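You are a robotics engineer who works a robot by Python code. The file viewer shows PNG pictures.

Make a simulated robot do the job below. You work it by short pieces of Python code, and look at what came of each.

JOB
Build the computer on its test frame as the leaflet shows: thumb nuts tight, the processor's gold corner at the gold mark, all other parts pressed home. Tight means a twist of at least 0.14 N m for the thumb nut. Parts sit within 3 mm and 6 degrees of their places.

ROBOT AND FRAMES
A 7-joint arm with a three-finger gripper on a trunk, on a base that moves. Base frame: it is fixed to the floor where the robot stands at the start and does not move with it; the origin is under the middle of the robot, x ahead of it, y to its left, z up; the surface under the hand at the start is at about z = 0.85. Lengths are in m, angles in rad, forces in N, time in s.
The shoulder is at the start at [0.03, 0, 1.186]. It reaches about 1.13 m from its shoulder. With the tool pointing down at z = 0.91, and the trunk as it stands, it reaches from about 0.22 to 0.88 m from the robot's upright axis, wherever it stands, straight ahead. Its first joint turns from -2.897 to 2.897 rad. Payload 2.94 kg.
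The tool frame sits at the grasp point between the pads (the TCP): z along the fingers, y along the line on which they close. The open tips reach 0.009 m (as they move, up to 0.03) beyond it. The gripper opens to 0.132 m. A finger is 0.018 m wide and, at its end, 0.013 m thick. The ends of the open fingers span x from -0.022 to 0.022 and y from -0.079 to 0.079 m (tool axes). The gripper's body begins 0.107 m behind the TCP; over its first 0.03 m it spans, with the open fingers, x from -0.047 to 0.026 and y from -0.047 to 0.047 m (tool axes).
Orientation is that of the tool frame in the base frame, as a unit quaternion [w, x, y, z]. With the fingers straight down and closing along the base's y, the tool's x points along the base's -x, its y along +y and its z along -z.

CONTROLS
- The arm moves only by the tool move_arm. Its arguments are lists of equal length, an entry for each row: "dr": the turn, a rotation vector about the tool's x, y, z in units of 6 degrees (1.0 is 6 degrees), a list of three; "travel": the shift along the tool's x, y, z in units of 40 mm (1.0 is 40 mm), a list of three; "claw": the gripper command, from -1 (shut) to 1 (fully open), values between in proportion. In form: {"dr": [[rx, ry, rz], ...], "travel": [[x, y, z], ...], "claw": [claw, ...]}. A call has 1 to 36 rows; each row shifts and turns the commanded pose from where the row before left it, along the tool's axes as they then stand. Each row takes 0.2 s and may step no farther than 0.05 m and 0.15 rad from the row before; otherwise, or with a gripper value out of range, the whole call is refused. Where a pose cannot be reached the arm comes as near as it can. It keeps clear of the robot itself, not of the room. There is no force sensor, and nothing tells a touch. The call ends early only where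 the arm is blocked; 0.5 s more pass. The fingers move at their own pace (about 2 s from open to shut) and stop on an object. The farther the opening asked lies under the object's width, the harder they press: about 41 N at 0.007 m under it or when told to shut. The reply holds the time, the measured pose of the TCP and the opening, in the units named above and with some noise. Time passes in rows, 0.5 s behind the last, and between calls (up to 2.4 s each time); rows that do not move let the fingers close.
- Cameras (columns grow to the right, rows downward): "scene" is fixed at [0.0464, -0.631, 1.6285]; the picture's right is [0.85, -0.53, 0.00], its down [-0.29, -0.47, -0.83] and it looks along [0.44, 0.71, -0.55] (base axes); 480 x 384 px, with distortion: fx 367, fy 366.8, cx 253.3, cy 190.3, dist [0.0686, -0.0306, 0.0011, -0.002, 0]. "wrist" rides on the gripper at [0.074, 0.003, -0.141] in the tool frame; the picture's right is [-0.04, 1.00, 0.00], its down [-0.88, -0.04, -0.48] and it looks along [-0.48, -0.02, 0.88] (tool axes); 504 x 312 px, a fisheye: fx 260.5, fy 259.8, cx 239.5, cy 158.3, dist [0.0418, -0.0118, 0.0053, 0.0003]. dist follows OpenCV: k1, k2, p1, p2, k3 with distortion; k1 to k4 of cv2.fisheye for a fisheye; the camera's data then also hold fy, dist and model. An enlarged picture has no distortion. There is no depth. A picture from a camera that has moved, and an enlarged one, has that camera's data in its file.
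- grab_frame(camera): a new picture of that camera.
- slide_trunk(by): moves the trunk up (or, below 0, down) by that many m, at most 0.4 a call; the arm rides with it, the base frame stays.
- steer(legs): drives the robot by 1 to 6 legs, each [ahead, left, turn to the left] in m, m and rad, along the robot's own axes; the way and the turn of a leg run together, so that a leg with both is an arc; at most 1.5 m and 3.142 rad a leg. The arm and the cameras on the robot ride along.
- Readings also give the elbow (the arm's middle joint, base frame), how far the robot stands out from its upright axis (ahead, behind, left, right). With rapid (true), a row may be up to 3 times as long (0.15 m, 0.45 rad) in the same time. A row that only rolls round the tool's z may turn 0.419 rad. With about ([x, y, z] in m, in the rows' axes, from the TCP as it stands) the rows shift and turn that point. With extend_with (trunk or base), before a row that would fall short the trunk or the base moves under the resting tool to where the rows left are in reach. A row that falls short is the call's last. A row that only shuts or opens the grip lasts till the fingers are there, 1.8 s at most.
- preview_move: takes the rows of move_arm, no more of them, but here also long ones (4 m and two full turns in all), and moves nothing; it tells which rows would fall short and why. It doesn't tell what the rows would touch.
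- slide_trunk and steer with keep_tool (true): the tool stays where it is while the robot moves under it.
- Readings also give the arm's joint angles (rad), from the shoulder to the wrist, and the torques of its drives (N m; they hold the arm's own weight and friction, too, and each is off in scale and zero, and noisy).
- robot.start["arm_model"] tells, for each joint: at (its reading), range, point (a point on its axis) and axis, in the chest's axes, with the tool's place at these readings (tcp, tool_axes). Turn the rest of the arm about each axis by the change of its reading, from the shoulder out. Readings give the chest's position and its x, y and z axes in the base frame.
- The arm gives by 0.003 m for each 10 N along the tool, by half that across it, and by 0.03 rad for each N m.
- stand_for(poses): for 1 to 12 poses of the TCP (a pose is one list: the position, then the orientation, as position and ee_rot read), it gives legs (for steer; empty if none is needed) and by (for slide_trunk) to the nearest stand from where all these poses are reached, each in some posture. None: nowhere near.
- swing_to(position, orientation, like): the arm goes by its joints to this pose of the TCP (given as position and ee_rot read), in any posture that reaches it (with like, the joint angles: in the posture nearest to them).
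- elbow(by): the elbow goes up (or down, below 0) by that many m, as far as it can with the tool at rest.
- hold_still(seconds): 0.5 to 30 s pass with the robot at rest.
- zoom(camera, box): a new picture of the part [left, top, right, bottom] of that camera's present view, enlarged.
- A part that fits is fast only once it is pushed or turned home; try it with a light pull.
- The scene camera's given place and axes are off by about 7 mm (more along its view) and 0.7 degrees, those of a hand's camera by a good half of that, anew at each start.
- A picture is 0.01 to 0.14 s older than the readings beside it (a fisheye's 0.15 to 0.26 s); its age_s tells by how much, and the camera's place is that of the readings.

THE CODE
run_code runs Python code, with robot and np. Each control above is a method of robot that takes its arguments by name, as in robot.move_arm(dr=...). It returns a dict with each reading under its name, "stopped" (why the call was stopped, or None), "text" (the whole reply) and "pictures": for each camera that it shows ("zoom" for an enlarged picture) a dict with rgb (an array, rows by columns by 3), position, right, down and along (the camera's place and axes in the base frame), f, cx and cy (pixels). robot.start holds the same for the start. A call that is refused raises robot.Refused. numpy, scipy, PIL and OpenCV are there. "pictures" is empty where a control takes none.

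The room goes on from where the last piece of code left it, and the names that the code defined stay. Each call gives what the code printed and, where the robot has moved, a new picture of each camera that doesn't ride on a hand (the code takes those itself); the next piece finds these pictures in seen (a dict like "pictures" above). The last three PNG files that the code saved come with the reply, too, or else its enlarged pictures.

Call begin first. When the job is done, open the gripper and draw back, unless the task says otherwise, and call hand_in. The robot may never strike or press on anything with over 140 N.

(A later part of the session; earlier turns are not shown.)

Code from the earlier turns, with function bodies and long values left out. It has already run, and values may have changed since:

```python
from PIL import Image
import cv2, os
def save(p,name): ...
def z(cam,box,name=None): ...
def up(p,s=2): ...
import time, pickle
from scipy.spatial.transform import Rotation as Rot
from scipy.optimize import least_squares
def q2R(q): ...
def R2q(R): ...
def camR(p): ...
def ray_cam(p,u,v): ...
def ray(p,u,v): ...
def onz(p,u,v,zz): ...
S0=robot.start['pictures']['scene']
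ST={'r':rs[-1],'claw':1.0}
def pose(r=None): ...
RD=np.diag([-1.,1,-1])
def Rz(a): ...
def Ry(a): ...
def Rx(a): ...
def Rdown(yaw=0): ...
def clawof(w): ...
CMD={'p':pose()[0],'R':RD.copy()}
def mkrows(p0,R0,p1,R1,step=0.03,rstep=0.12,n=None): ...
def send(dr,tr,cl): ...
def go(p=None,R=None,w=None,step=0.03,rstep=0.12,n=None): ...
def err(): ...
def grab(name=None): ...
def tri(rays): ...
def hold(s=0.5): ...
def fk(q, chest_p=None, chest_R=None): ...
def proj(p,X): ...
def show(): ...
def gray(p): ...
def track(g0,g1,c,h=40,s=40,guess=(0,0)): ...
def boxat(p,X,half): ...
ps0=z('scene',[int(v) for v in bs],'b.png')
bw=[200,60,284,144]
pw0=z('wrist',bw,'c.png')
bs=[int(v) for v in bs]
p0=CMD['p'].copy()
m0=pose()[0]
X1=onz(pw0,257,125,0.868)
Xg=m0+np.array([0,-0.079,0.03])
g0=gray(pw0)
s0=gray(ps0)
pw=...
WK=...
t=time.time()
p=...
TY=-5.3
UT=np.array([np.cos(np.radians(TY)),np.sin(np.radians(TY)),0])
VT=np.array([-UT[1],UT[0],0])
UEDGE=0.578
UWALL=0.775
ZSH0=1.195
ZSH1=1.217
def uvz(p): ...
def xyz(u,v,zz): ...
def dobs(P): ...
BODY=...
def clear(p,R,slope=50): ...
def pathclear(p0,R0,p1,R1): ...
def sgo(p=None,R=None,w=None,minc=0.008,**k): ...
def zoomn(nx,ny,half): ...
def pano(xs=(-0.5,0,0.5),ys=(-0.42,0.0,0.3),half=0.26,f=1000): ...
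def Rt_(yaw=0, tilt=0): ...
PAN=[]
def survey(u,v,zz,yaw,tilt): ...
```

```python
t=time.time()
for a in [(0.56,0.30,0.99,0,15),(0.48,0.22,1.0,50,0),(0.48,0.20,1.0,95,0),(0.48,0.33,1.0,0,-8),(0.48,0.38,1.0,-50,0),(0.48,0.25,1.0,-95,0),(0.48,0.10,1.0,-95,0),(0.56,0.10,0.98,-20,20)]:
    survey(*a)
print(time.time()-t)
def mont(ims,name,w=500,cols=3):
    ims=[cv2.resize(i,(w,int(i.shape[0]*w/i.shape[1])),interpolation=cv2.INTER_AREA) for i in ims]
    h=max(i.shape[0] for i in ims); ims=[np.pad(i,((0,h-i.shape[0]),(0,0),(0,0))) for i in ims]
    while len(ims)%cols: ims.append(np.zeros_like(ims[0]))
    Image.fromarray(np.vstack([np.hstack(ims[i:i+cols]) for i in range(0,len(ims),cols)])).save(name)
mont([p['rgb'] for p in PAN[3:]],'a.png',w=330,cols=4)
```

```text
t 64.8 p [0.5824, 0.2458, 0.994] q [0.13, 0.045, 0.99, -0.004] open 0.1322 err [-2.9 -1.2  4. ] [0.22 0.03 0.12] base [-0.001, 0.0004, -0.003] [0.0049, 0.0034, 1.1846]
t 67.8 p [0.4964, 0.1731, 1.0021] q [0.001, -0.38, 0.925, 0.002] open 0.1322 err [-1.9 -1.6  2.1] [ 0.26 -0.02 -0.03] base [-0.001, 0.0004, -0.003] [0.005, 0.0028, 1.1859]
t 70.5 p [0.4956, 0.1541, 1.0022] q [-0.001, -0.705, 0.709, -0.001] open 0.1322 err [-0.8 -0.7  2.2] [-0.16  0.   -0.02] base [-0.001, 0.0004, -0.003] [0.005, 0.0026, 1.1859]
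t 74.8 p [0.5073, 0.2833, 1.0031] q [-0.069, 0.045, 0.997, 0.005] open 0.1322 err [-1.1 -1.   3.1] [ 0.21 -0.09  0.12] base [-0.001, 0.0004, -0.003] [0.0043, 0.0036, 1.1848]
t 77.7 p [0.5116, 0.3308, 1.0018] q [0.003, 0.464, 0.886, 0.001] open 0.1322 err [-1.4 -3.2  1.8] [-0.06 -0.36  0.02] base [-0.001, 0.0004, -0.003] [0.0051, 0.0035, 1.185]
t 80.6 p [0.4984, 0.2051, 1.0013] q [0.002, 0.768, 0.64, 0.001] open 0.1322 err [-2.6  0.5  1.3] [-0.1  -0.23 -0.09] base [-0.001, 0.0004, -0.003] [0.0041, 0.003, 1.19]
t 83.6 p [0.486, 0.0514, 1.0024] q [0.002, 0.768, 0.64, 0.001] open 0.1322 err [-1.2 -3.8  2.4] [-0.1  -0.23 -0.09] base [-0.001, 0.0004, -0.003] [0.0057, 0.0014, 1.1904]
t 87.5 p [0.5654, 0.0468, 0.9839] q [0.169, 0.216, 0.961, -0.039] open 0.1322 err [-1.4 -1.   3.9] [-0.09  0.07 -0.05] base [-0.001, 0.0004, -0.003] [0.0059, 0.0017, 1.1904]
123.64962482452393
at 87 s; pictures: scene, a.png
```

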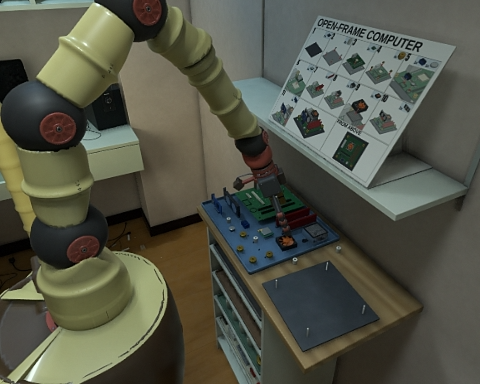

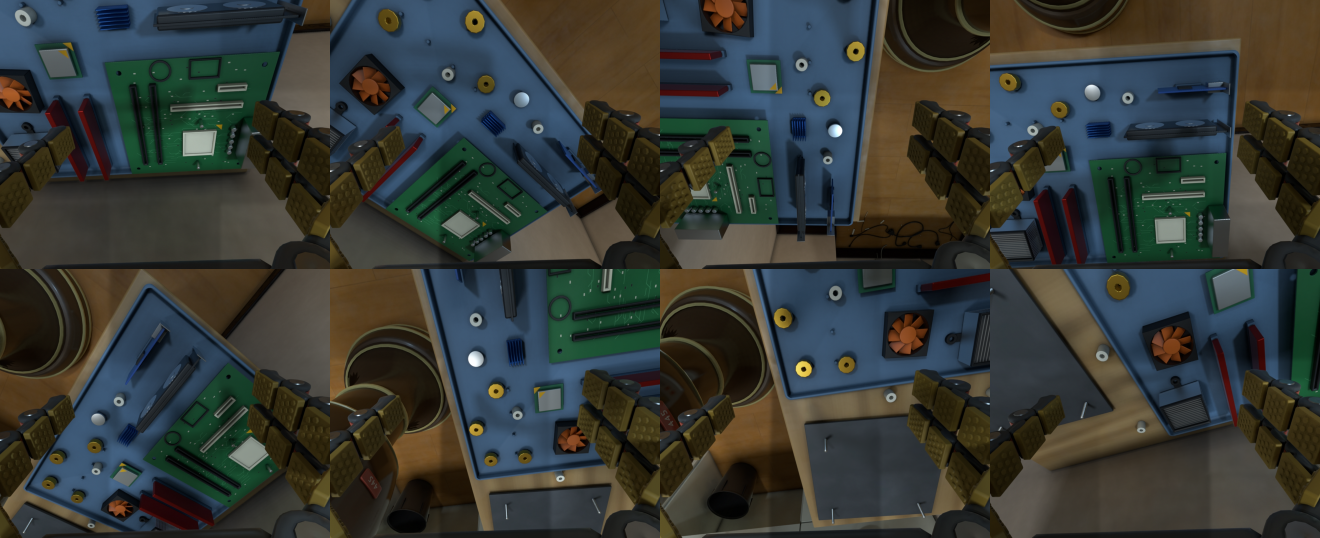

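```python
t=time.time()
for a in [(0.47,0.05,0.97,0,0),(0.47,-0.03,0.98,0,0),(0.47,-0.12,1.0,0,0),(0.55,-0.12,0.96,0,20),(0.48,-0.10,1.0,60,0),(0.48,-0.03,1.0,95,0),(0.47,-0.05,1.0,0,0),(0.48,-0.08,1.0,-60,0),(0.47,-0.12,0.96,0,0)]:
    survey(*a)
print(time.time()-t)
mont([p['rgb'] for p in PAN[11:]],'a.png',w=400,cols=3)
pickle.dump(PAN,open('pan.pkl','wb'))
```

```text
t 90.0 p [0.4716, 0.0053, 0.9737] q [0.004, 0.045, 0.999, 0.0] open 0.1322 err [-1.  -1.1  3.7] [-0.02 -0.46  0.14] base [-0.001, 0.0004, -0.003] [0.0057, 0.0011, 1.1904]
t 92.7 p [0.465, -0.0734, 0.9822] q [0.001, 0.045, 0.999, 0.0] open 0.1322 err [-0.2 -0.1  2.2] [-0.01 -0.11  0.14] base [-0.001, 0.0004, -0.003] [0.0035, 0.0013, 1.1893]
t 95.0 p [0.4567, -0.164, 1.0018] q [0.001, 0.045, 0.999, 0.0] open 0.1322 err [-0.2 -1.1  1.8] [-0.01 -0.11  0.14] base [-0.001, 0.0004, -0.003] [0.0042, -0.0007, 1.1906]
t 97.7 p [0.5375, -0.1729, 0.9604] q [0.174, 0.045, 0.984, -0.008] open 0.1322 err [ 0.9 -2.6  0.4] [-0.01 -0.06  0.06] base [-0.001, 0.0004, -0.003] [0.0044, -0.0008, 1.1906]
t 101.1 p [0.469, -0.1456, 1.0011] q [0.002, -0.459, 0.888, 0.002] open 0.1322 err [ 0.3 -1.7  1.1] [ 0.31 -0.1  -0.03] base [-0.001, 0.0004, -0.003] [0.0042, -0.0005, 1.1906]
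t 104.0 p [0.4747, -0.0738, 1.0021] q [0.001, -0.705, 0.709, -0.001] open 0.1322 err [-0.5  0.4  2.1] [-0.   -0.16 -0.02] base [-0.001, 0.0004, -0.003] [0.0037, 0.0014, 1.1897]
t 108.1 p [0.4624, -0.0935, 1.0019] q [0.002, 0.048, 0.999, -0.001] open 0.1322 err [-1.  -0.3  1.9] [-0.13 -0.22 -0.2 ] base [-0.001, 0.0004, -0.003] [0.0036, 0.0012, 1.1897]
t 111.5 p [0.4687, -0.1245, 1.0008] q [0.0, 0.54, 0.841, 0.003] open 0.1322 err [-1.9 -0.5  0.8] [ 0.29 -0.19 -0.11] base [-0.001, 0.0004, -0.003] [0.0037, 0.0009, 1.1897]
t 114.7 p [0.456, -0.1641, 0.9621] q [0.003, 0.046, 0.999, 0.001] open 0.1322 err [-0.9 -1.2  2.1] [ 0.1  -0.35  0.03] base [-0.001, 0.0004, -0.003] [0.003, 0.0003, 1.1897]
129.8548572063446
at 115 s; pictures: scene, a.png
```

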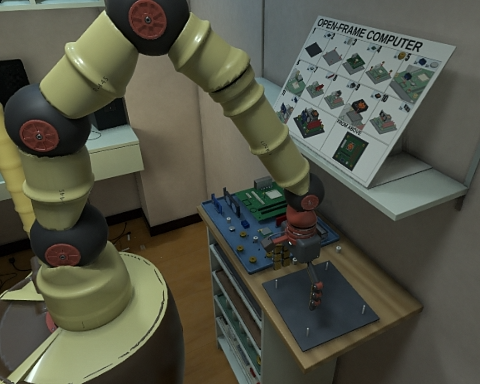

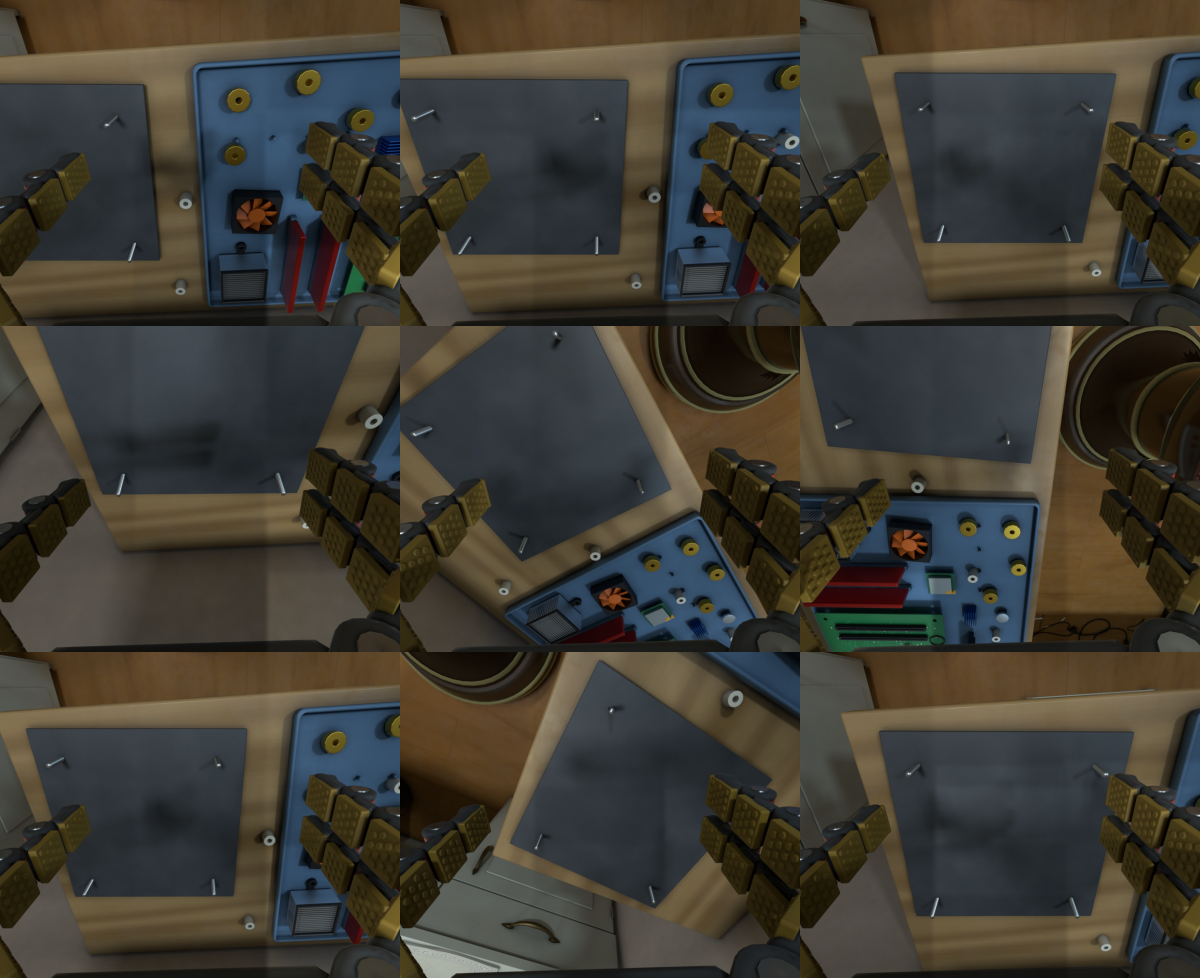

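```python
P0,P1,P2=PAN[:3]
for nm,a,b in [('nutB',(789,319),(60,308)),('nutC',(1004,454),(313,440)),('S1',(856,554),(196,537)),('S2',(1360,397),(635,384)),('bat',(1181,369),(467,356)),('hFR',(1131,726),(513,705)),('hBR',(1082,1096),(588,1071)),('pin',(712,518),(73,503)),('ram1',(838,875),(238,851)),('cputri',(977,623),(352,605))]:
    X,e=tri([ray(P0,*a),ray(P1,*b)]); print(nm,X,e)
print(np.linalg.norm(onz(P0,747,319,0.865)-onz(P0,831,319,0.865)),np.linalg.norm(onz(P0,830,554,0.87)-onz(P0,882,554,0.87)))
def crop(p,u,v,h,s=4):
    M=np.array([[s,0,(h-u)*s],[0,s,(h-v)*s]],float)
    return cv2.warpAffine(p['rgb'],M,(int(2*h*s),int(2*h*s)),flags=cv2.INTER_CUBIC)
def bright(im,g=0.7): return (255*(im/255.)**g).astype(np.uint8)
mont([bright(crop(P0,*a,60,3)) for a in [(789,319),(856,545),(105,460),(250,935),(200,350),(660,920)]],'a.png',w=360)
```

```text
nutB [0.4468 0.1082 0.8706] [0.02, 0.02]
nutC [0.4889 0.1609 0.8698] [0.04, 0.04]
S1 [0.5108 0.119  0.8722] [0.02, 0.02]
S2 [0.4859 0.252  0.8712] [0.05, 0.05]
bat [0.4736 0.2078 0.8658] [0.16, 0.16]
hFR [0.576  0.1959 0.8748] [0.15, 0.15]
hBR [0.7388 0.1836 0.8753] [0.23, 0.23]
pin [0.499  0.0799 0.8605] [0.06, 0.06]
ram1 [0.6065 0.103  0.8922] [0.0, 0.0]
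cputri [0.5401 0.1528 0.8652] [0.05, 0.05]
0.021439088560347853 0.014574892217484358
at 115 s; pictures: a.png
```

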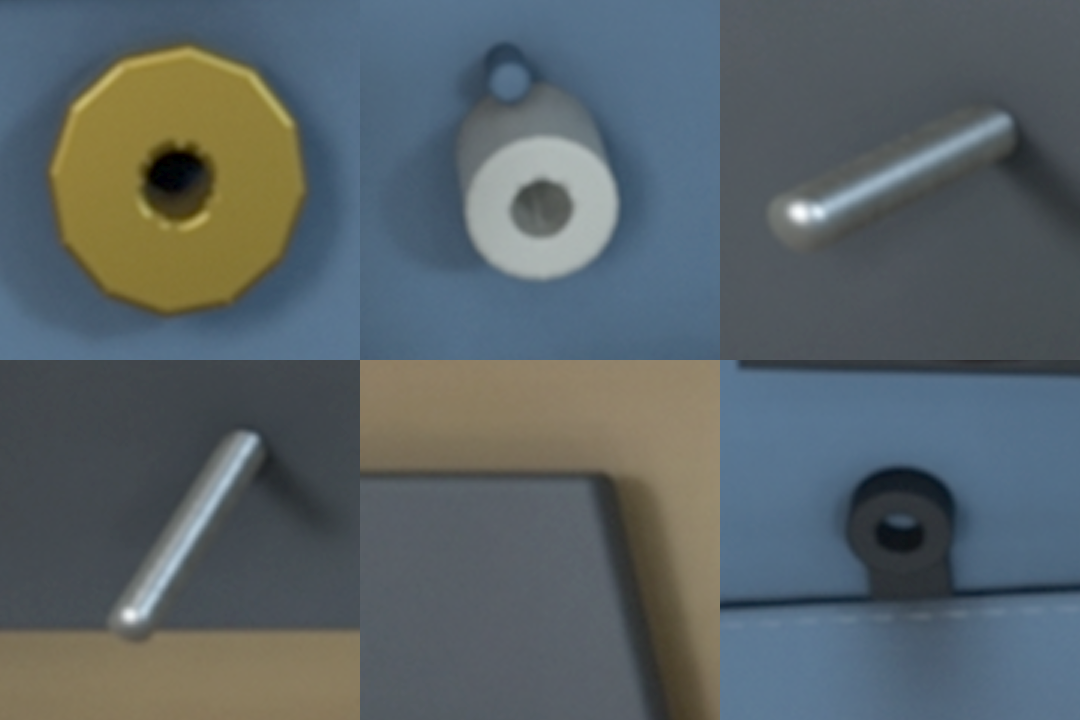

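```python
from scipy import ndimage as ndi
HE_R0=Rot.from_matrix([pose(p['rd'])[1].T@camR(p) for p in PAN]).mean().as_matrix()
HE_p0=np.mean([pose(p['rd'])[1].T@(p['position']-pose(p['rd'])[0]) for p in PAN],0)
print(HE_R0,HE_p0)
def orth(R): u,s,v=np.linalg.svd(R); return u@v
for p in PAN:
    Rc=orth(camR(p)); Rt=Rc@HE_R0.T; p['read']=(p['position']-Rt@HE_p0,Rt)
def setcam(p,pos,R):
    p['position']=np.array(pos);p['right'],p['down'],p['along']=R[:,0].copy(),R[:,1].copy(),R[:,2].copy()
def rect(p,X,half,res=1e-4,ax=None):
    # orthographic patch on a plane through X; rows along ax[0], columns along ax[1]
    a,b=ax if ax is not None else (np.array([1.,0,0]),np.array([0,1.,0]))
    hx,hy=(half,half) if np.isscalar(half) else half
    gi=np.arange(-round(hx/res),round(hx/res)+1)*res; gj=np.arange(-round(hy/res),round(hy/res)+1)*res
    G=np.array(X)+gi[:,None,None]*a+gj[None,:,None]*b
    uv=proj(p,G.reshape(-1,3)).reshape(len(gi),len(gj),2).astype(np.float32)
    return cv2.remap(p['rgb'],uv[...,0],uv[...,1],cv2.INTER_CUBIC)
FM=np.zeros(PAN[0]['rgb'].shape[:2],np.uint8)
cv2.fillPoly(FM,[np.array([[330,570],[360,690],[270,800],[170,930],[60,1060],[110,1240],[0,1240],[0,730],[70,650],[230,575]]),np.array([[1165,450],[1280,450],[1440,510],[1520,580],[1520,1240],[1230,1240],[1270,1120],[1390,1090],[1290,940],[1125,730],[1140,610]]),np.array([[180,1240],[200,1205],[1210,1180],[1260,1240]])],1)
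def vis(p,X,m=30):
    c=(np.array(X)-p['position'])@p['along']
    if c<0.05: return False
    u,v=proj(p,X)[0]
    if not(m<u<p['rgb'].shape[1]-m and m<v<p['rgb'].shape[0]-m): return False
    if p['rgb'].shape[:2]!=FM.shape: return True
    return not FM[int(v-m):int(v+m),int(u-m):int(u+m)].any()
def chan(im,k):
    im=im.astype(np.float32)
    return {'L':lambda:im.mean(-1),'RB':lambda:im[...,0]-im[...,2],'G':lambda:im[...,1]-0.5*(im[...,0]+im[...,2]),'R':lambda:im[...,0],'g':lambda:im[...,1],'B':lambda:im[...,2]}[k]()
def fitcircle(p,X,rings,search=0.006,k='L',res=1e-4,dbg=False,ax=None):
    # rings: [(radius, polarity)] polarity +1: brighter inside
    rmax=max(r for r,_ in rings); half=rmax+search+0.002
    im=rect(p,X,half,res,ax); g=ndi.gaussian_filter(np.log(np.maximum(chan(im,k),0)+15),1.5); n=(g.shape[0]-1)//2
    gy,gx=np.gradient(g); mag=np.hypot(gx,gy)+0.01
    m=int(rmax/res)+6; yy,xx=np.mgrid[-m:m+1,-m:m+1].astype(np.float32); rr=np.hypot(xx,yy)+1e-6
    Wt=sum(-pol*np.exp(-0.5*((rr-r/res)/2.5)**2)/np.sqrt(r/res) for r,pol in rings)
    sc=cv2.filter2D((gx/mag).astype(np.float32),-1,(Wt*xx/rr).astype(np.float32))+cv2.filter2D((gy/mag).astype(np.float32),-1,(Wt*yy/rr).astype(np.float32))
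    s=int(search/res); sub=sc[n-s:n+s+1,n-s:n+s+1]; i,j=np.unravel_index(sub.argmax(),sub.shape); c=np.array([i-s+n,j-s+n],float)
    th=np.linspace(0,2*np.pi,72,endpoint=False); D=np.stack([np.cos(th),np.sin(th)],1); rad=[r/res for r,_ in rings]
    for it,sw in enumerate((7,4)):
        E=[]
        for q,(r,pol) in enumerate(rings):
            t=np.arange(-sw,sw+0.01,0.25); P=c+D[:,None,:]*(rad[q]+t)[None,:,None]
            v=ndi.map_coordinates(g,[P[...,0],P[...,1]],order=3,mode='nearest'); d=-pol*np.gradient(v,axis=1)*4; a=d.argmax(1); ok=(a>0)&(a<len(t)-1)&(d.max(1)>0.008)
            E.append(P[np.arange(72),a][ok])
        if sum(len(e) for e in E)<20: return None
        f=lambda x:np.concatenate([np.linalg.norm(e-x[:2],axis=1)-x[2+q] for q,e in enumerate(E)]+[0.3*(x[2:]-np.array([r/res for r,_ in rings]))])
        so=least_squares(f,np.r_[c,rad],loss='soft_l1',f_scale=0.7); c=so.x[:2]; rad=so.x[2:]
    a,b=ax if ax is not None else (np.array([1.,0,0]),np.array([0,1.,0]))
    Xn=np.array(X)+(c[0]-n)*res*a+(c[1]-n)*res*b
    out=dict(X=Xn,uv=proj(p,Xn)[0],r=np.array(rad)*res,q=float((np.abs(so.fun)<1.6).sum()/(72*len(rings))))
    if dbg:
        im=bright(im).copy()
        for r_ in rad: cv2.circle(im,(int(c[1]*16),int(c[0]*16)),int(r_*16),(255,0,0),1,cv2.LINE_AA,4)
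        out['im']=im
    return out
NUT=[(0.0103,1),(0.0028,-1)]; SPC=[(0.007,1),(0.003,-1)]
LM={}
for nm,uv,zz,rg,k in [('nA',(551,383),0.87,NUT,'R'),('nB',(789,319),0.87,NUT,'R'),('nC',(1004,454),0.87,NUT,'R'),('nD',(572,581),0.87,NUT,'R'),('s1',(856,554),0.8715,SPC,'R'),('s2',(1360,397),0.8715,SPC,'R'),('s3',(425,755),0.868,SPC,'B'),('s4',(458,1078),0.868,SPC,'B'),('bat',(1181,369),0.866,[(0.0098,1)],'R'),('hFR',(1131,726),0.875,[(0.003,-1)],'G'),('hBR',(1082,1096),0.875,[(0.003,-1)],'G')]:
    LM[nm]=dict(X=onz(P0,*uv,zz),rings=rg,k=k)
LM['hFL']=dict(X=onz(P1,1044,676,0.875),rings=[(0.003,-1)],k='G')
OBS={}; ims=[]
for nm,l in LM.items():
    qs=[]
    for i,p in enumerate(PAN):
        if not vis(p,l['X'],40): continue
        o=fitcircle(p,l['X'],l['rings'],0.007,l['k'],dbg=True)
        if o and o['q']>0.5: OBS[nm,i]=o['uv']; 
        if o: qs.append((i,round(o['q'],2),*(o['r']*1000).round(2).tolist()))
        if o and i in(4,8): ims.append(o['im'])
    print(nm,qs)
mont(ims,'a.png',w=200,cols=6)
```

```text
[[-0.0434 -0.8791 -0.4747]
 [ 0.9991 -0.038  -0.0209]
 [ 0.0004 -0.4752  0.8799]] [ 0.0744  0.0044 -0.1404]
nA [(0, 0.69, 10.39, 3.02), (7, 0.5, 10.59, 2.37), (8, 0.14, 10.18, 2.66), (9, 0.12, 10.33, 3.01), (11, 0.6, 10.35, 2.81), (12, 0.72, 10.38, 2.99), (15, 0.67, 10.48, 2.46), (16, 0.13, 10.88, 3.32), (17, 0.7, 10.34, 2.94)]
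nB [(0, 0.62, 10.43, 2.76), (1, 0.56, 10.39, 2.78), (4, 0.64, 10.37, 2.69), (5, 0.22, 10.34, 3.02), (6, 0.63, 10.47, 2.89), (8, 0.13, 10.13, 2.18), (9, 0.12, 10.13, 2.42), (11, 0.72, 10.32, 3.13), (15, 0.58, 10.59, 2.5), (16, 0.29, 10.74, 2.95)]
nC [(0, 0.69, 10.49, 3.01), (1, 0.69, 10.49, 2.9), (4, 0.78, 10.62, 2.77), (5, 0.1, 10.09, 3.05), (6, 0.74, 10.52, 3.04), (7, 0.52, 10.29, 2.52), (8, 0.15, 10.37, 3.28), (15, 0.57, 10.67, 2.4), (16, 0.16, 10.01, 2.44)]
nD [(0, 0.62, 10.52, 3.02), (4, 0.65, 10.52, 3.17), (7, 0.46, 10.8, 2.47), (8, 0.17, 10.49, 2.8), (9, 0.19, 9.69, 2.28), (10, 0.64, 10.29, 3.17), (11, 0.59, 10.4, 3.05), (15, 0.8, 10.79, 2.5), (16, 0.17, 10.22, 3.1)]
s1 [(0, 1.0, 7.13, 2.79), (3, 1.01, 7.04, 2.8), (4, 0.92, 7.15, 2.82), (5, 0.26, 7.33, 2.7), (7, 0.92, 7.24, 2.58), (8, 0.08, 6.94, 2.57), (9, 0.17, 6.99, 2.7), (15, 0.84, 7.21, 2.38), (16, 0.14, 7.61, 2.97)]
s2 [(0, 1.01, 7.1, 2.76), (1, 0.89, 7.1, 2.77), (4, 1.01, 7.14, 2.77), (5, 0.07, 7.61, 3.26), (6, 0.94, 7.15, 2.75), (7, 1.01, 7.15, 2.76), (8, 0.14, 7.24, 3.01)]
s3 [(0, 0.95, 7.17, 2.71), (8, 0.09, 7.82, 2.97), (9, 0.12, 7.49, 2.8), (10, 1.01, 7.09, 2.79), (11, 1.0, 7.12, 2.72), (12, 0.94, 7.16, 2.66), (14, 0.9, 7.0, 2.65), (15, 0.86, 7.27, 2.54), (16, 0.23, 6.79, 2.69), (17, 0.93, 7.16, 2.63), (18, 1.01, 7.07, 2.77)]
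s4 [(0, 0.8, 7.29, 2.62), (10, 0.8, 7.17, 2.62), (11, 0.88, 7.2, 2.63), (12, 0.87, 7.17, 2.62), (13, 0.78, 7.2, 2.53), (15, 0.79, 7.2, 2.53), (17, 0.79, 7.19, 2.6), (19, 0.75, 7.25, 2.55)]
bat [(0, 0.97, 9.99), (1, 1.01, 10.0), (4, 1.01, 10.03), (6, 1.01, 10.1), (7, 1.0, 10.01)]
hFR [(1, 0.79, 2.66), (2, 0.79, 2.64), (3, 0.76, 2.61), (4, 0.72, 2.61), (5, 0.21, 3.1), (6, 0.88, 2.58), (7, 0.76, 2.68)]
hBR [(0, 0.67, 2.36), (1, 0.61, 2.34), (2, 0.54, 2.52), (3, 0.76, 2.49), (4, 0.72, 2.4), (7, 0.61, 2.61)]
hFL [(1, 0.67, 2.58), (3, 0.76, 2.61), (4, 0.82, 2.58), (5, 0.35, 3.01), (6, 0.86, 2.5), (7, 0.64, 2.53)]
at 115 s; pictures: a.png
```

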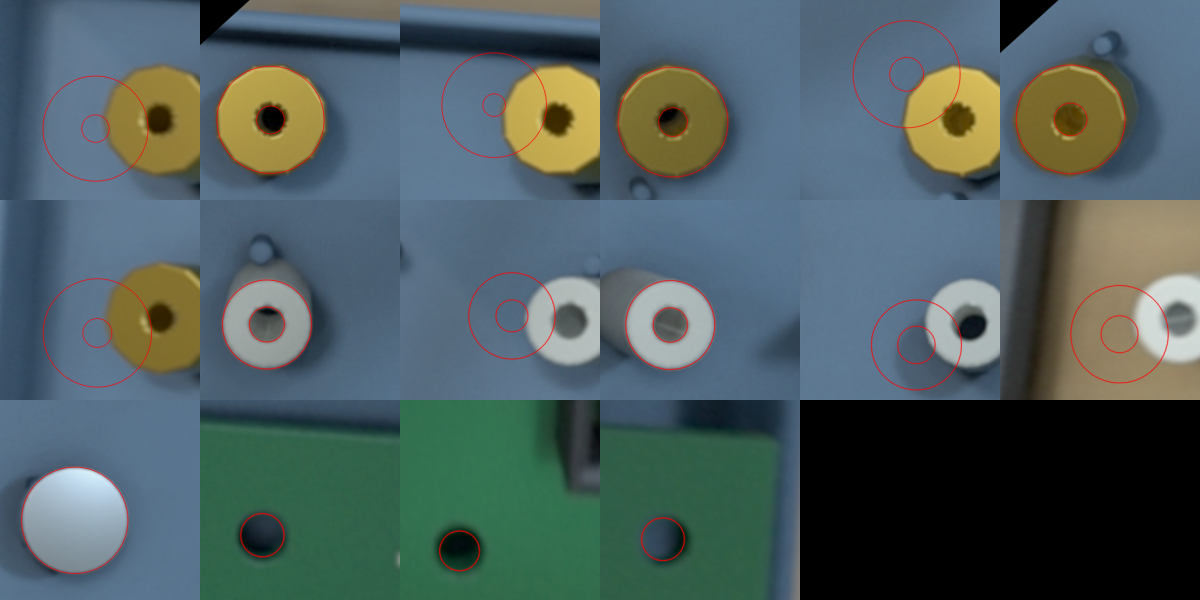

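```python
from scipy.sparse import lil_matrix
HE={'p':HE_p0.copy(),'R':HE_R0.copy()}
def camfromtool(p,R): return p+R@HE['p'],R@HE['R']
def runBA(views,LM,OBS,sig=0.5,fixHE=False,verbose=True):
    names=[n for n in LM if sum((n,i) in OBS for i in range(len(views)))>=2]
    ob=[(names.index(n),i,*OBS[n,i]) for (n,i) in OBS if n in names]
    li=np.array([o[0] for o in ob]);vi=np.array([o[1] for o in ob]);uv=np.array([o[2:4] for o in ob])
    nv=len(views); f=np.array([v['f'] for v in views])[vi]; cc=np.array([[v['cx'],v['cy']] for v in views])[vi]
    rp=np.array([v['read'][0] for v in views]); rR=np.array([v['read'][1] for v in views])
    sg=np.array([LM[names[k]].get('sig',1.0) for k in li])*sig
    def unpack(x):
        hp=HE_p0+x[:3]*1e-3; hR=HE_R0@Rot.from_rotvec(x[3:6]*1e-3).as_matrix()
        d=x[6:6+6*nv].reshape(nv,6)*1e-3
        tp=rp+d[:,:3]; tR=Rot.from_rotvec(d[:,3:]).as_matrix()@rR
        return hp,hR,tp,tR,x[6+6*nv:].reshape(-1,3)*1e-3,d
    def fun(x):
        hp,hR,tp,tR,X,d=unpack(x); cp=tp+tR@hp; cR=tR@hR
        c=np.einsum('nij,ni->nj',cR[vi],X[li]-cp[vi]); r=(c[:,:2]/c[:,2:]*f[:,None]+cc-uv)/sg[:,None]
        a=np.linalg.norm(r,axis=1,keepdims=True); r=r*np.sqrt(np.log1p((a/2)**2)*4/(a**2+1e-12))
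        return np.r_[r.ravel(),(d/np.array([7e-4]*3+[2e-3]*3)).ravel(),x[:3]/4,x[3:6]/7]
    x0=np.r_[(HE['p']-HE_p0)*1e3,Rot.from_matrix(HE_R0.T@HE['R']).as_rotvec()*1e3,np.concatenate([v.get('d',np.zeros(6)) for v in views])*1e3,np.concatenate([LM[n]['X'] for n in names])*1e3]
    so=least_squares(fun,x0,method='lm',max_nfev=40*len(x0))
    hp,hR,tp,tR,X,d=unpack(so.x); HE['p'],HE['R']=hp,hR
    for k,n in enumerate(names): LM[n]['X']=X[k]
    for i,v in enumerate(views): v['tool']=(tp[i],tR[i]); v['d']=d[i]; setcam(v,*camfromtool(tp[i],tR[i]))
    res={(n,i):proj(views[i],LM[n]['X'])[0]-OBS[n,i] for (n,i) in OBS if n in names}
    a=np.array([np.linalg.norm(r) for r in res.values()])
    if verbose:
        C=np.linalg.pinv(so.jac.T@so.jac)
        print('HE',so.x[:6].round(2),'sd',np.sqrt(np.diag(C))[:6].round(2),'res med',np.median(a).round(2),'n',len(a),'>2px',(a>2).sum(),'pose sd',(d.std(0)*1e3).round(2))
    return res
def circobs(search,qmin=0.55):
    for nm,l in LM.items():
        if 'rings' not in l: continue
        for i,p in enumerate(PAN):
            OBS.pop((nm,i),None)
            if not vis(p,l['X'],40): continue
            o=fitcircle(p,l['X'],l['rings'],search,l['k'])
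            if o and o['q']>qmin: OBS[nm,i]=o['uv']
runBA(PAN,LM,OBS,sig=5); runBA(PAN,LM,OBS,sig=1)
for n in ('hFR','hBR','hFL'): LM[n]['rings']=[(0.0027,-1)]; LM[n]['sig']=2
for n in ('nA','nB','nC','nD'): LM[n]['sig']=1.5
circobs(0.004); runBA(PAN,LM,OBS,sig=1)
for n,l in LM.items(): print(n,l['X'],sum((n,i) in OBS for i in range(20)))
```

```text
HE [-6.34  2.31  1.95 -1.29  4.   -0.24] sd [1.36 1.29 1.89 4.2  3.62 2.31] res med 1.0 n 70 >2px 10 pose sd [0.16 0.2  0.11 0.25 0.24 0.19]
HE [-6.79  2.    2.06  0.53  4.97 -0.32] sd [0.72 0.64 1.25 2.2  1.68 1.23] res med 0.25 n 70 >2px 0 pose sd [0.32 0.43 0.34 0.57 0.64 0.46]
HE [-6.55  2.34  1.9   0.47  5.52 -0.13] sd [0.54 0.57 1.26 1.8  1.72 1.21] res med 0.3 n 90 >2px 0 pose sd [0.35 0.44 0.38 0.73 0.6  0.45]
nA [0.461  0.0481 0.8669] 8
nB [0.4536 0.1108 0.8669] 8
nC [0.4956 0.1639 0.8668] 5
nD [0.5156 0.0412 0.8668] 7
s1 [0.5177 0.1221 0.869 ] 9
s2 [0.4924 0.2553 0.869 ] 7
s3 [ 0.568  -0.0181  0.8653] 11
s4 [ 0.7126 -0.0485  0.8654] 8
bat [0.4801 0.2111 0.864 ] 8
hFR [0.5824 0.1996 0.8727] 9
hBR [0.7462 0.1875 0.8727] 4
hFL [0.5945 0.3631 0.8725] 6
at 115 s; pictures: none, as the robot has not moved
```

```python
def fitdot(p,X,search=0.0012,res=5e-5,ax=None):
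    im=rect(p,X,search+0.002,res,ax); g=ndi.gaussian_filter(chan(im,'R'),2); n=(g.shape[0]-1)//2
    bg=np.median(g); gs=ndi.gaussian_filter(g,8); s=int(search/res); sub=gs[n-s:n+s+1,n-s:n+s+1]; i,j=np.unravel_index(sub.argmax(),sub.shape)
    if min(i,j)==0 or max(i,j)==2*s: return None
    i+=n-s;j+=n-s; pk=g[i,j]
    if pk-bg<22: return None
    lab,_=ndi.label(g>bg+0.45*(pk-bg)); m=lab==lab[i,j]; ar=m.sum()*res*res*1e6
    if not 2.0<ar<7: return None
    md=ndi.binary_dilation(m,iterations=4); w=np.clip(g-bg-0.25*(pk-bg),0,None)*md; c=ndi.center_of_mass(w)
    a,b=ax if ax is not None else (np.array([1.,0,0]),np.array([0,1.,0]))
    Xn=np.array(X)+(c[0]-n)*res*a+(c[1]-n)*res*b
    return dict(X=Xn,uv=proj(p,Xn)[0],area=ar)
BC=(LM['hFL']['X']+LM['hBR']['X'])/2
dots=[]
for vi_ in (1,3,4):
    im=rect(PAN[vi_],BC,0.105,2e-4); g=chan(im,'R'); n=(g.shape[0]-1)//2
    d=ndi.gaussian_filter(g,2)-ndi.median_filter(g,25)
    mx=(d==ndi.maximum_filter(d,15))&(d>25)
    for i,j in zip(*np.nonzero(mx)):
        X=BC+np.array([(i-n)*2e-4,(j-n)*2e-4,0])
        ring=im[max(0,i-12):i+13,max(0,j-12):j+13].reshape(-1,3).astype(int); gr=(ring[:,1]>ring[:,0]+15)&(ring[:,1]>ring[:,2]+8)
        if gr.mean()<0.7 or not vis(PAN[vi_],X,10): continue
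        o=fitdot(PAN[vi_],X)
        if o and all(np.linalg.norm(o['X']-q)>0.002 for q in dots): dots.append(o['X'])
print(len(dots))
for k,X in enumerate(dots): LM['d%d'%k]=dict(X=X,dot=True,sig=0.7)
def dotobs():
    for nm,l in LM.items():
        if 'dot' not in l: continue
        for i,p in enumerate(PAN):
            OBS.pop((nm,i),None)
            if vis(p,l['X'],15):
                o=fitdot(p,l['X'])
                if o: OBS[nm,i]=o['uv']
dotobs(); res=runBA(PAN,LM,OBS,sig=0.5)
im=bright(rect(PAN[3],BC,0.105,2.4e-4,(-UT,-VT))).copy(); n=(im.shape[0]-1)//2
for nm,l in LM.items():
    if 'dot' in l:
        d=l['X']-BC; cv2.circle(im,(int(n-d@VT/2.4e-4),int(n-d@UT/2.4e-4)),9,(255,0,0) if abs(d[2])>0.0006 else (255,255,0),1)
Image.fromarray(im).save('a.png')
print(np.array([l['X'][2] for l in LM.values() if 'dot' in l]))
print([onz(P0,*a,0.853) for a in [(223,329),(373,962),(137,444),(270,906)]])
save(PAN[19],'b.png')
```

```text
34
HE [-6.47  2.03  2.19  0.33  6.32  0.24] sd [0.32 0.33 1.12 0.91 0.97 1.  ] res med 0.07 n 318 >2px 0 pose sd [0.41 0.52 0.48 0.83 0.83 0.62]
[0.873  0.8729 0.8728 0.8727 0.873  0.8727 0.8729 0.8729 0.8732 0.8728 0.8729 0.8729 0.8729 0.8728 0.8729 0.8729 0.8728 0.8729 0.8729 0.8728 0.8728
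 0.8728 0.8727 0.8729 0.8728 0.8728 0.8728 0.8728 0.8725 0.8727 0.8727 0.8723 0.8722 0.8727]
[array([ 0.4379, -0.0376,  0.853 ]), array([ 0.6605, -0.0693,  0.853 ]), array([ 0.464 , -0.0732,  0.853 ]), array([ 0.6294, -0.0973,  0.853 ])]
at 115 s; pictures: a.png, b.png
```

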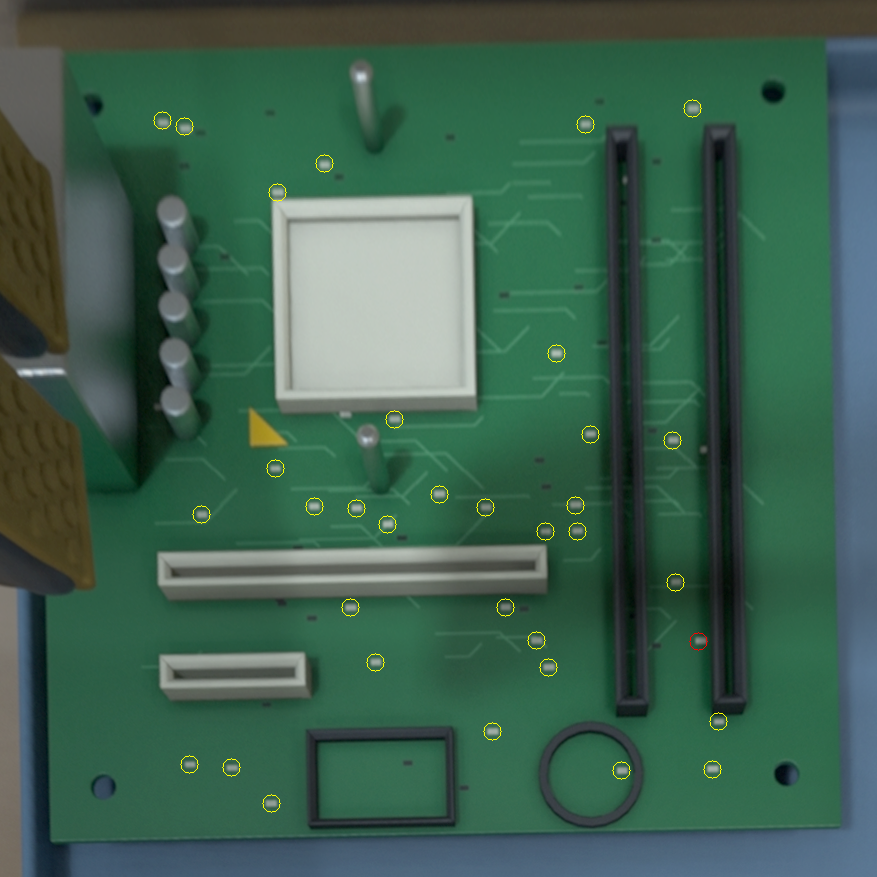

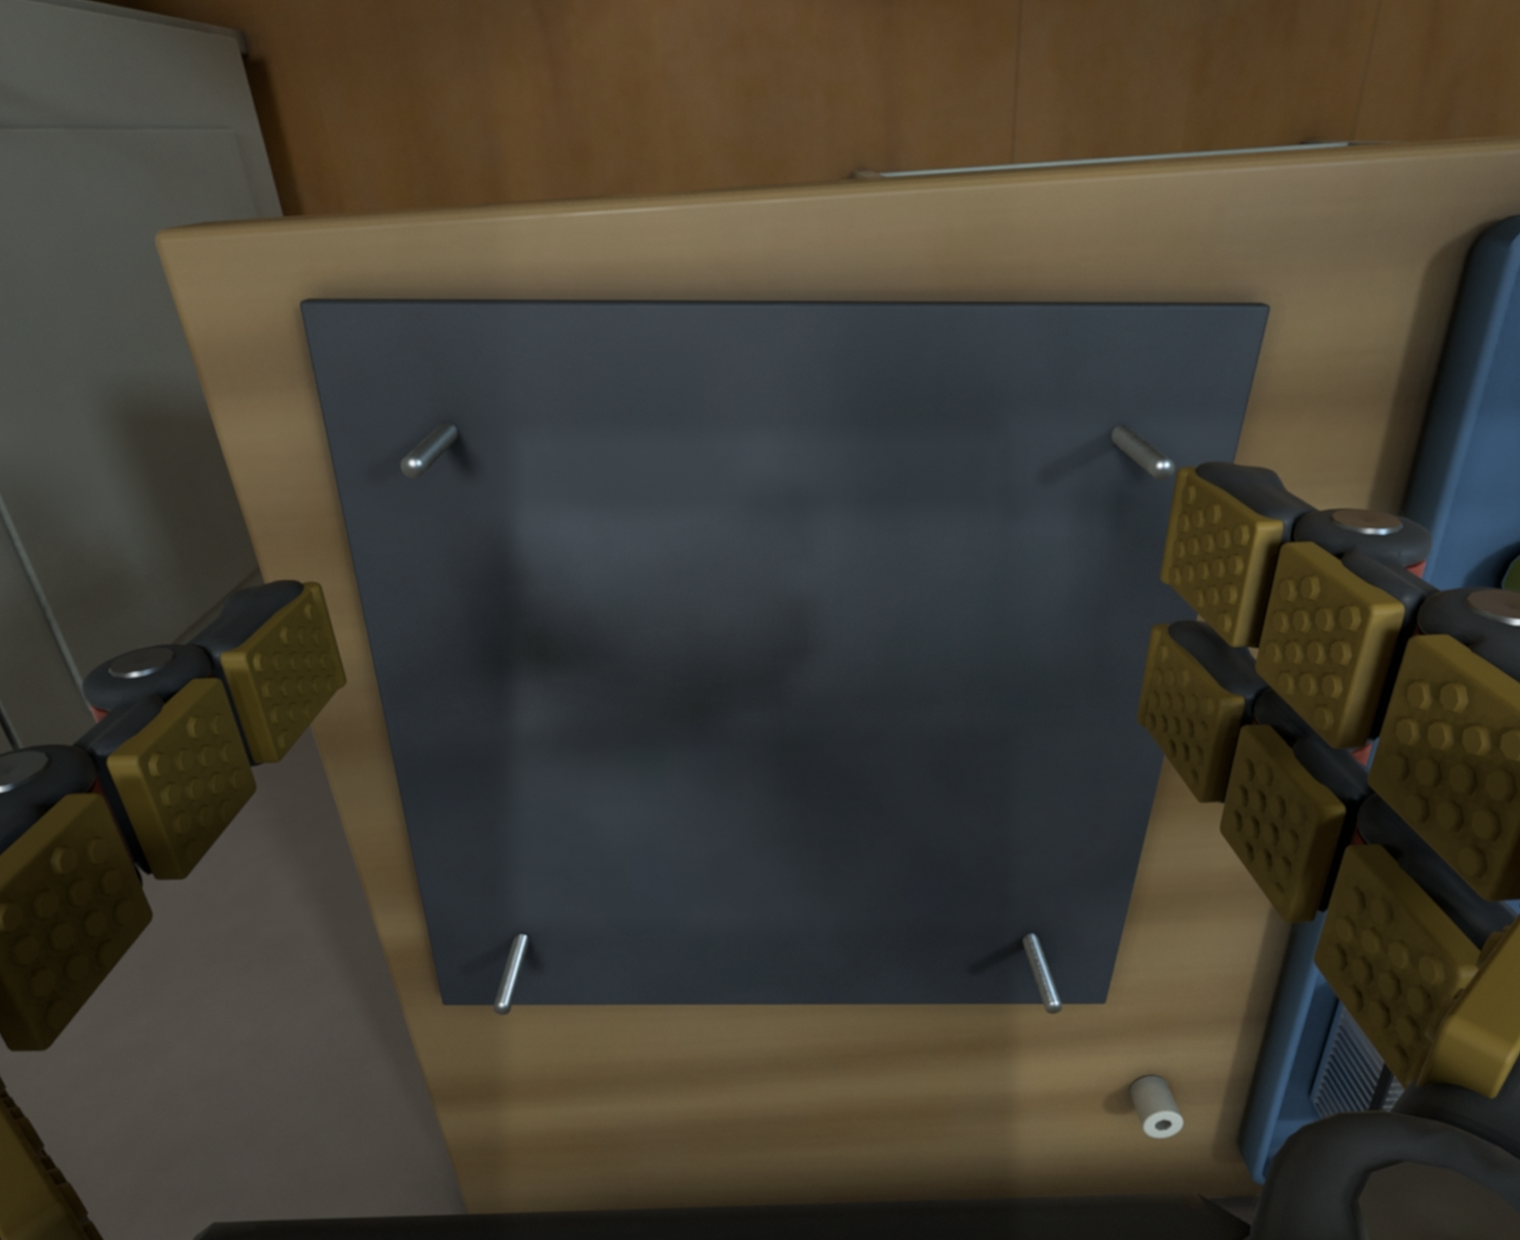

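```python
def chanv(v,k):
    v=v.astype(np.float32)
    if k=='RBn': return (v[...,0]-v[...,2])/(v.sum(-1)+30)*3
    if k=='Gn': return (2*v[...,1]-v[...,0]-v[...,2])/(v.sum(-1)+30)*2
    if k=='Rn': return (2*v[...,0]-v[...,1]-v[...,2])/(v.sum(-1)+30)*2
    if k=='Bn': return (2*v[...,2]-v[...,1]-v[...,0])/(v.sum(-1)+30)*2
    if k in('RB','G'): return chan(v,k)/60
    return chan(v,k)/60
def sample(p,uv):
    return cv2.remap(p['rgb'].astype(np.float32) if 'f32' not in p else p['f32'],uv[...,0].astype(np.float32),uv[...,1].astype(np.float32),cv2.INTER_CUBIC)
def edges(p,X,T,N,k,pol,sw,thr=0.02,along=3):
    # X points, T tangents, N outward normals (3D); pol +1: value higher inside; 0: any. returns ok, uv, n
    u0=proj(p,X); t=proj(p,X+T*1e-4)-u0; t/=np.linalg.norm(t,axis=1,keepdims=True)+1e-12; n=np.stack([-t[:,1],t[:,0]],1)
    n*=np.sign(np.sum(n*(proj(p,X+N*1e-4)-u0),1)+1e-12)[:,None]
    s=np.arange(-sw-2,sw+2.01,0.25); v=0
    al=np.arange(-along,along+1)
    for a in al: v=v+sample(p,u0[:,None,:]+s[None,:,None]*n[:,None,:]+a*t[:,None,:])/len(al)
    if k=='C': d=np.linalg.norm(ndi.gaussian_filter1d(v/60,3,axis=1,order=1),axis=-1)*4/1.7
    else:
        d=-ndi.gaussian_filter1d(chanv(v,k),3,axis=1,order=1)*4; d=np.abs(d) if pol==0 else d*pol
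    d=d[:,8:-8]; s=s[8:-8]; a=d.argmax(1); ok=(a>0)&(a<len(s)-1)&(d.max(1)>thr)
    a=a.clip(1,len(s)-2); i=np.arange(len(a)); den=d[i,a-1]-2*d[i,a]+d[i,a+1]
    off=s[a]+0.25*np.where(den<0,0.5*(d[i,a-1]-d[i,a+1])/np.minimum(den,-1e-9),0)
    H,Wd=p['rgb'].shape[:2]; ok&=(u0[:,0]>sw+4)&(u0[:,0]<Wd-sw-4)&(u0[:,1]>sw+4)&(u0[:,1]<H-sw-4)
    return ok,u0+off[:,None]*n,n
def plate_pts(x,campos,ns=24):
    cx_,cy_,zt,yaw,hw,hl,th=x; R=Rz(yaw); X=[];T=[];N=[]
    for n,h,h2 in [((1,0,0),hw,hl),((-1,0,0),hw,hl),((0,1,0),hl,hw),((0,-1,0),hl,hw)]:
        n=R@np.array(n,float); t=np.array([-n[1],n[0],0]); c=np.array([cx_,cy_,zt])+n*h
        if (campos-c)@n>0: c=c-[0,0,th]
        for s in np.linspace(-0.96,0.96,ns): X.append(c+t*s*h2);T.append(t);N.append(n)
    return np.array(X),np.array(T),np.array(N)
PL=np.array([0.5335,-0.1655,0.8535,-8.1,0.113,0.113,0.004])
FV=[0,8,9,10,11,12,13,14,15,16,17,18,19]
def fitplate(sw):
    global PL
    D=[]
    for i in FV:
        p=PAN[i]; X,T,N=plate_pts(PL,p['position']); ok,uv,n=edges(p,X,T,N,'RB',-1,sw)
        ok&=np.array([vis(p,x,12) for x in X]); D.append((i,ok,uv,n))
    LO={i:[(n,OBS[n,i]) for n in LM if (n,i) in OBS] for i in FV}
    def cams(x):
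        out=[]
        for k,i in enumerate(FV):
            d=x[7+6*k:13+6*k]*1e-3; p=PAN[i]; tp=p['read'][0]+d[:3]; tR=Rot.from_rotvec(d[3:]).as_matrix()@p['read'][1]
            q=dict(f=p['f'],cx=p['cx'],cy=p['cy']); setcam(q,*camfromtool(tp,tR)); out.append((q,d,(tp,tR)))
        return out
    def fun(x):
        r=[];pl=x[:7]*np.array([1e-3,1e-3,1e-3,0.1,1e-3,1e-3,1e-3])
        for (q,d,_),(i,ok,uv,n) in zip(cams(x),D):
            X,_,_=plate_pts(pl,PAN[i]['position']); e=np.sum((proj(q,X)-uv)*n,1)[ok]/0.8
            r.append(np.sign(e)*np.sqrt(np.log1p(e*e))); r.append(d/np.array([7e-4]*3+[2e-3]*3))
            if LO[i]: r.append(((proj(q,np.array([LM[n]['X'] for n,_ in LO[i]]))-np.array([o for _,o in LO[i]]))/np.array([LM[n].get('sig',1)*0.4 for n,_ in LO[i]])[:,None]).ravel())
        return np.concatenate(r)
    sc=np.array([1e-3,1e-3,1e-3,0.1,1e-3,1e-3,1e-3])
    so=least_squares(fun,np.r_[PL/sc,np.concatenate([PAN[i]['d'] for i in FV])*1e3],method='lm',max_nfev=3000)
    PL=so.x[:7]*sc
    for (q,d,tl),i in zip(cams(so.x),FV): setcam(PAN[i],q['position'],camR(q)); PAN[i]['d']=d; PAN[i]['tool']=tl
    print(PL,np.sqrt(np.mean(so.fun**2)),[int(ok.sum()) for _,ok,_,_ in D])
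fitplate(14); fitplate(5); fitplate(3)
def studs():
    R=Rz(PL[3]); return {k:np.array([PL[0],PL[1],PL[2]])+R@np.array([a*0.082,b*0.082,0]) for k,(a,b) in dict(FL=(-1,1),FR=(-1,-1),BL=(1,1),BR=(1,-1)).items()}
def drawv(p,C,half,curves,s=4,col=(255,0,0),g=0.6):
    u,v=proj(p,C)[0]; im=bright(crop(p,u,v,half,s),g).copy()
    for cv_ in curves:
        uv=((proj(p,cv_)-[u,v]+half)*s*16).astype(np.int32); cv2.polylines(im,[uv],False,col,1,cv2.LINE_AA,4)
    return im
def circ(C,r,R=np.eye(3),n=40): 
    t=np.linspace(0,2*np.pi,n+1); return np.array(C)+(np.stack([np.cos(t),np.sin(t),0*t],1)*r)@R.T
ims=[]
for k,B in studs().items():
    for i in [j for j in (19,15,18,12,14,16) if vis(PAN[j],B,50)][:3]:
        ims.append(drawv(PAN[i],B+[0,0,0.015],55,[circ(B,0.002),circ(B+[0,0,0.028],0.002)],3))
mont(ims,'a.png',w=330,cols=3)
```

```text
[ 0.5329 -0.1633  0.8563 -7.8998  0.1117  0.1118  0.0036] 0.5001981060382632 [30, 41, 74, 30, 55, 78, 90, 51, 56, 47, 85, 82, 80]
[ 0.5329 -0.1633  0.8563 -7.8974  0.1117  0.1118  0.0036] 0.35647992085809194 [26, 40, 72, 23, 54, 80, 87, 51, 72, 49, 85, 83, 84]
[ 0.5329 -0.1633  0.8563 -7.8948  0.1117  0.1118  0.0036] 0.34579260331947076 [27, 37, 74, 29, 54, 80, 87, 51, 72, 49, 85, 83, 84]
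at 115 s; pictures: a.png
```

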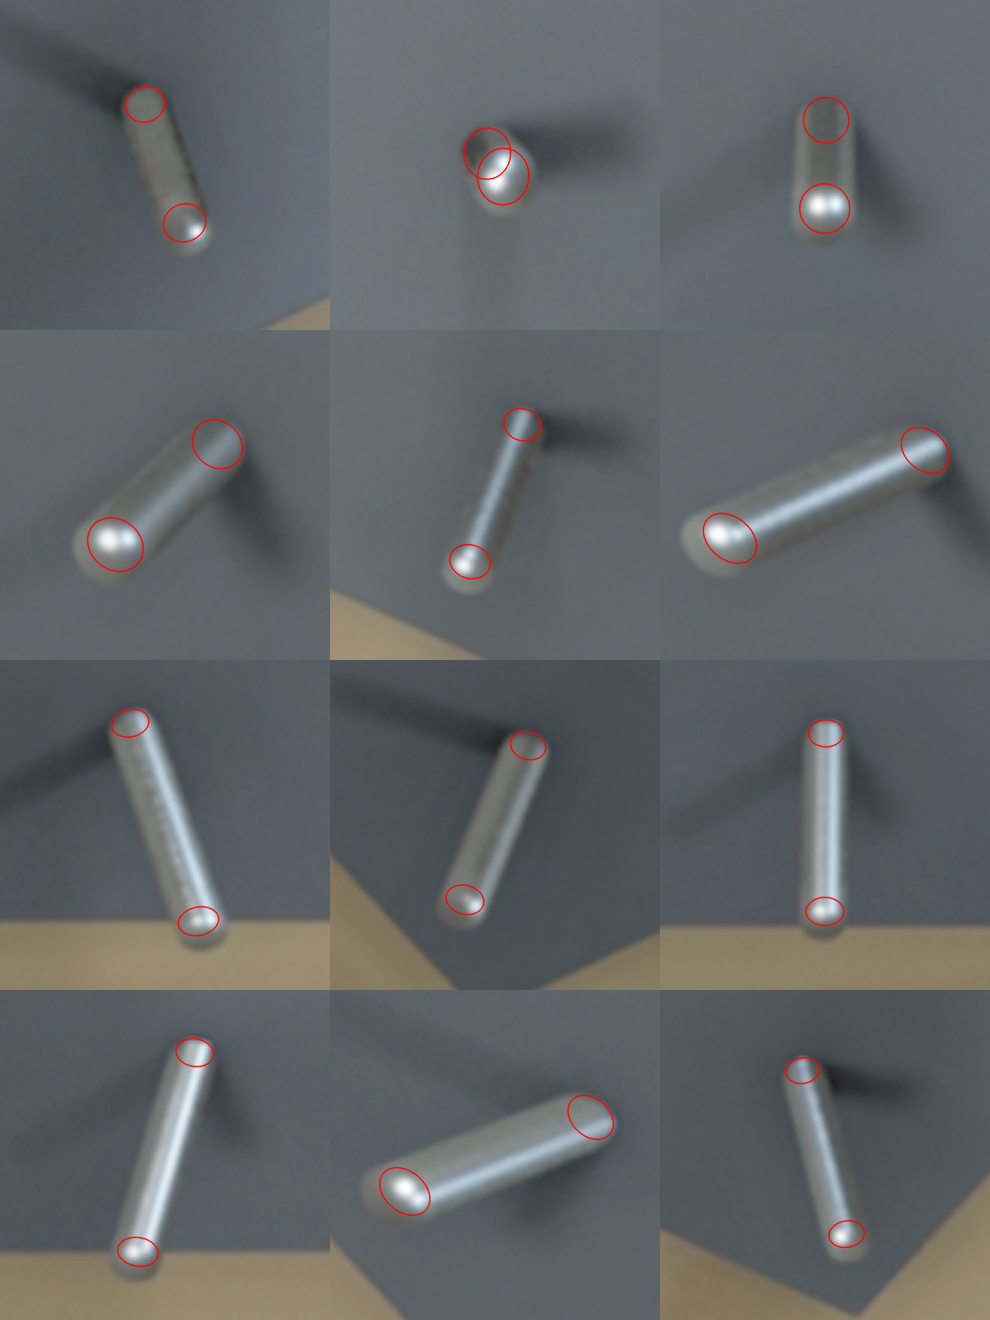

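```python
sgo(xyz(0.45,-0.12,1.05)); sgo(xyz(0.38,0.45,1.10),Rt_(0,0)); hold(1)
SC={'p':np.array(S0['position']),'R':orth(camR(S0))}
def sfix(p): setcam(p,SC['p'],SC['R']); return p
def sz(X,half=32,name=None):
    u,v=proj(sfix(dict(S0)),X)[0]
    b=[int(round(u-half*1.25)),int(round(v-half)),int(round(u+half*1.25)),int(round(v+half))]
    b=[max(0,b[0]),max(0,b[1]),min(480,b[2]),min(384,b[3])]
    return sfix(z('scene',b,name))
SV=[sz(np.array(X)) for X in [(0.50,0.07,0.86),(0.50,0.22,0.86),(0.62,0.3,0.87),(0.70,0.25,0.87),(0.64,-0.04,0.86),(0.46,-0.08,0.856),(0.44,-0.22,0.856),(0.60,-0.24,0.856)]]
def plate_edges(p,sw):
    X,T,N=plate_pts(PL,p['position'],40); ok,uv,n=edges(p,X,T,N,'RB',-1,sw)
    if p['rgb'].shape[:2]==FM.shape: ok&=np.array([vis(p,x,12) for x in X])
    return X[ok],uv[ok],n[ok]
def calscene(search,sw,usedots):
    pts=[];eds=[]
    for p in SV:
        for nm,l in LM.items():
            if not vis(p,l['X'],25): continue
            if 'rings' in l and nm[0] in 'sb':
                o=fitcircle(p,l['X'],l['rings'],search,l['k'])
                if o and o['q']>0.55: pts.append((p,l['X'],o['uv']))
            elif 'dot' in l and usedots:
                o=fitdot(p,l['X'])
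                if o: pts.append((p,l['X'],o['uv']))
        if sw: eds.append((p,*plate_edges(p,sw)))
    def fun(x):
        pos=SC['p']+x[:3]*1e-3; R=Rot.from_rotvec(x[3:6]*1e-3).as_matrix()@SC['R']; r=[]
        for p in SV: setcam(p,pos,R)
        for p,X,uv in pts: r.append((proj(p,X)[0]-uv)/0.4)
        for p,X,uv,n in eds:
            if len(X): r.append(np.sum((proj(p,X)-uv)*n,1)/1.0)
        return np.r_[np.concatenate(r),x[:3]/8]
    so=least_squares(fun,np.zeros(6),loss='soft_l1'); x=so.x; fun(x)
    SC['p']=SC['p']+x[:3]*1e-3; SC['R']=Rot.from_rotvec(x[3:]*1e-3).as_matrix()@SC['R']
    print(len(pts),x.round(2),'med',np.median(np.abs(so.fun)).round(2),SC['p'])
# coarse rotation from the first wide zooms
for p in SV: setcam(p,SC['p'],SC['R'])
ims=[]
for p in (SV[0],SV[1],SV[4]):
    im=bright(p['rgb']).copy()
    for nm,l in LM.items():
        if 'rings' in l: cv2.polylines(im,[(proj(p,circ(l['X'],l['rings'][0][0]))*16).astype(np.int32)],False,(255,0,0),1,cv2.LINE_AA,4)
    ims.append(im)
mont(ims,'a.png',w=480)
```

```text
at 122 s; pictures: scene, a.png
```

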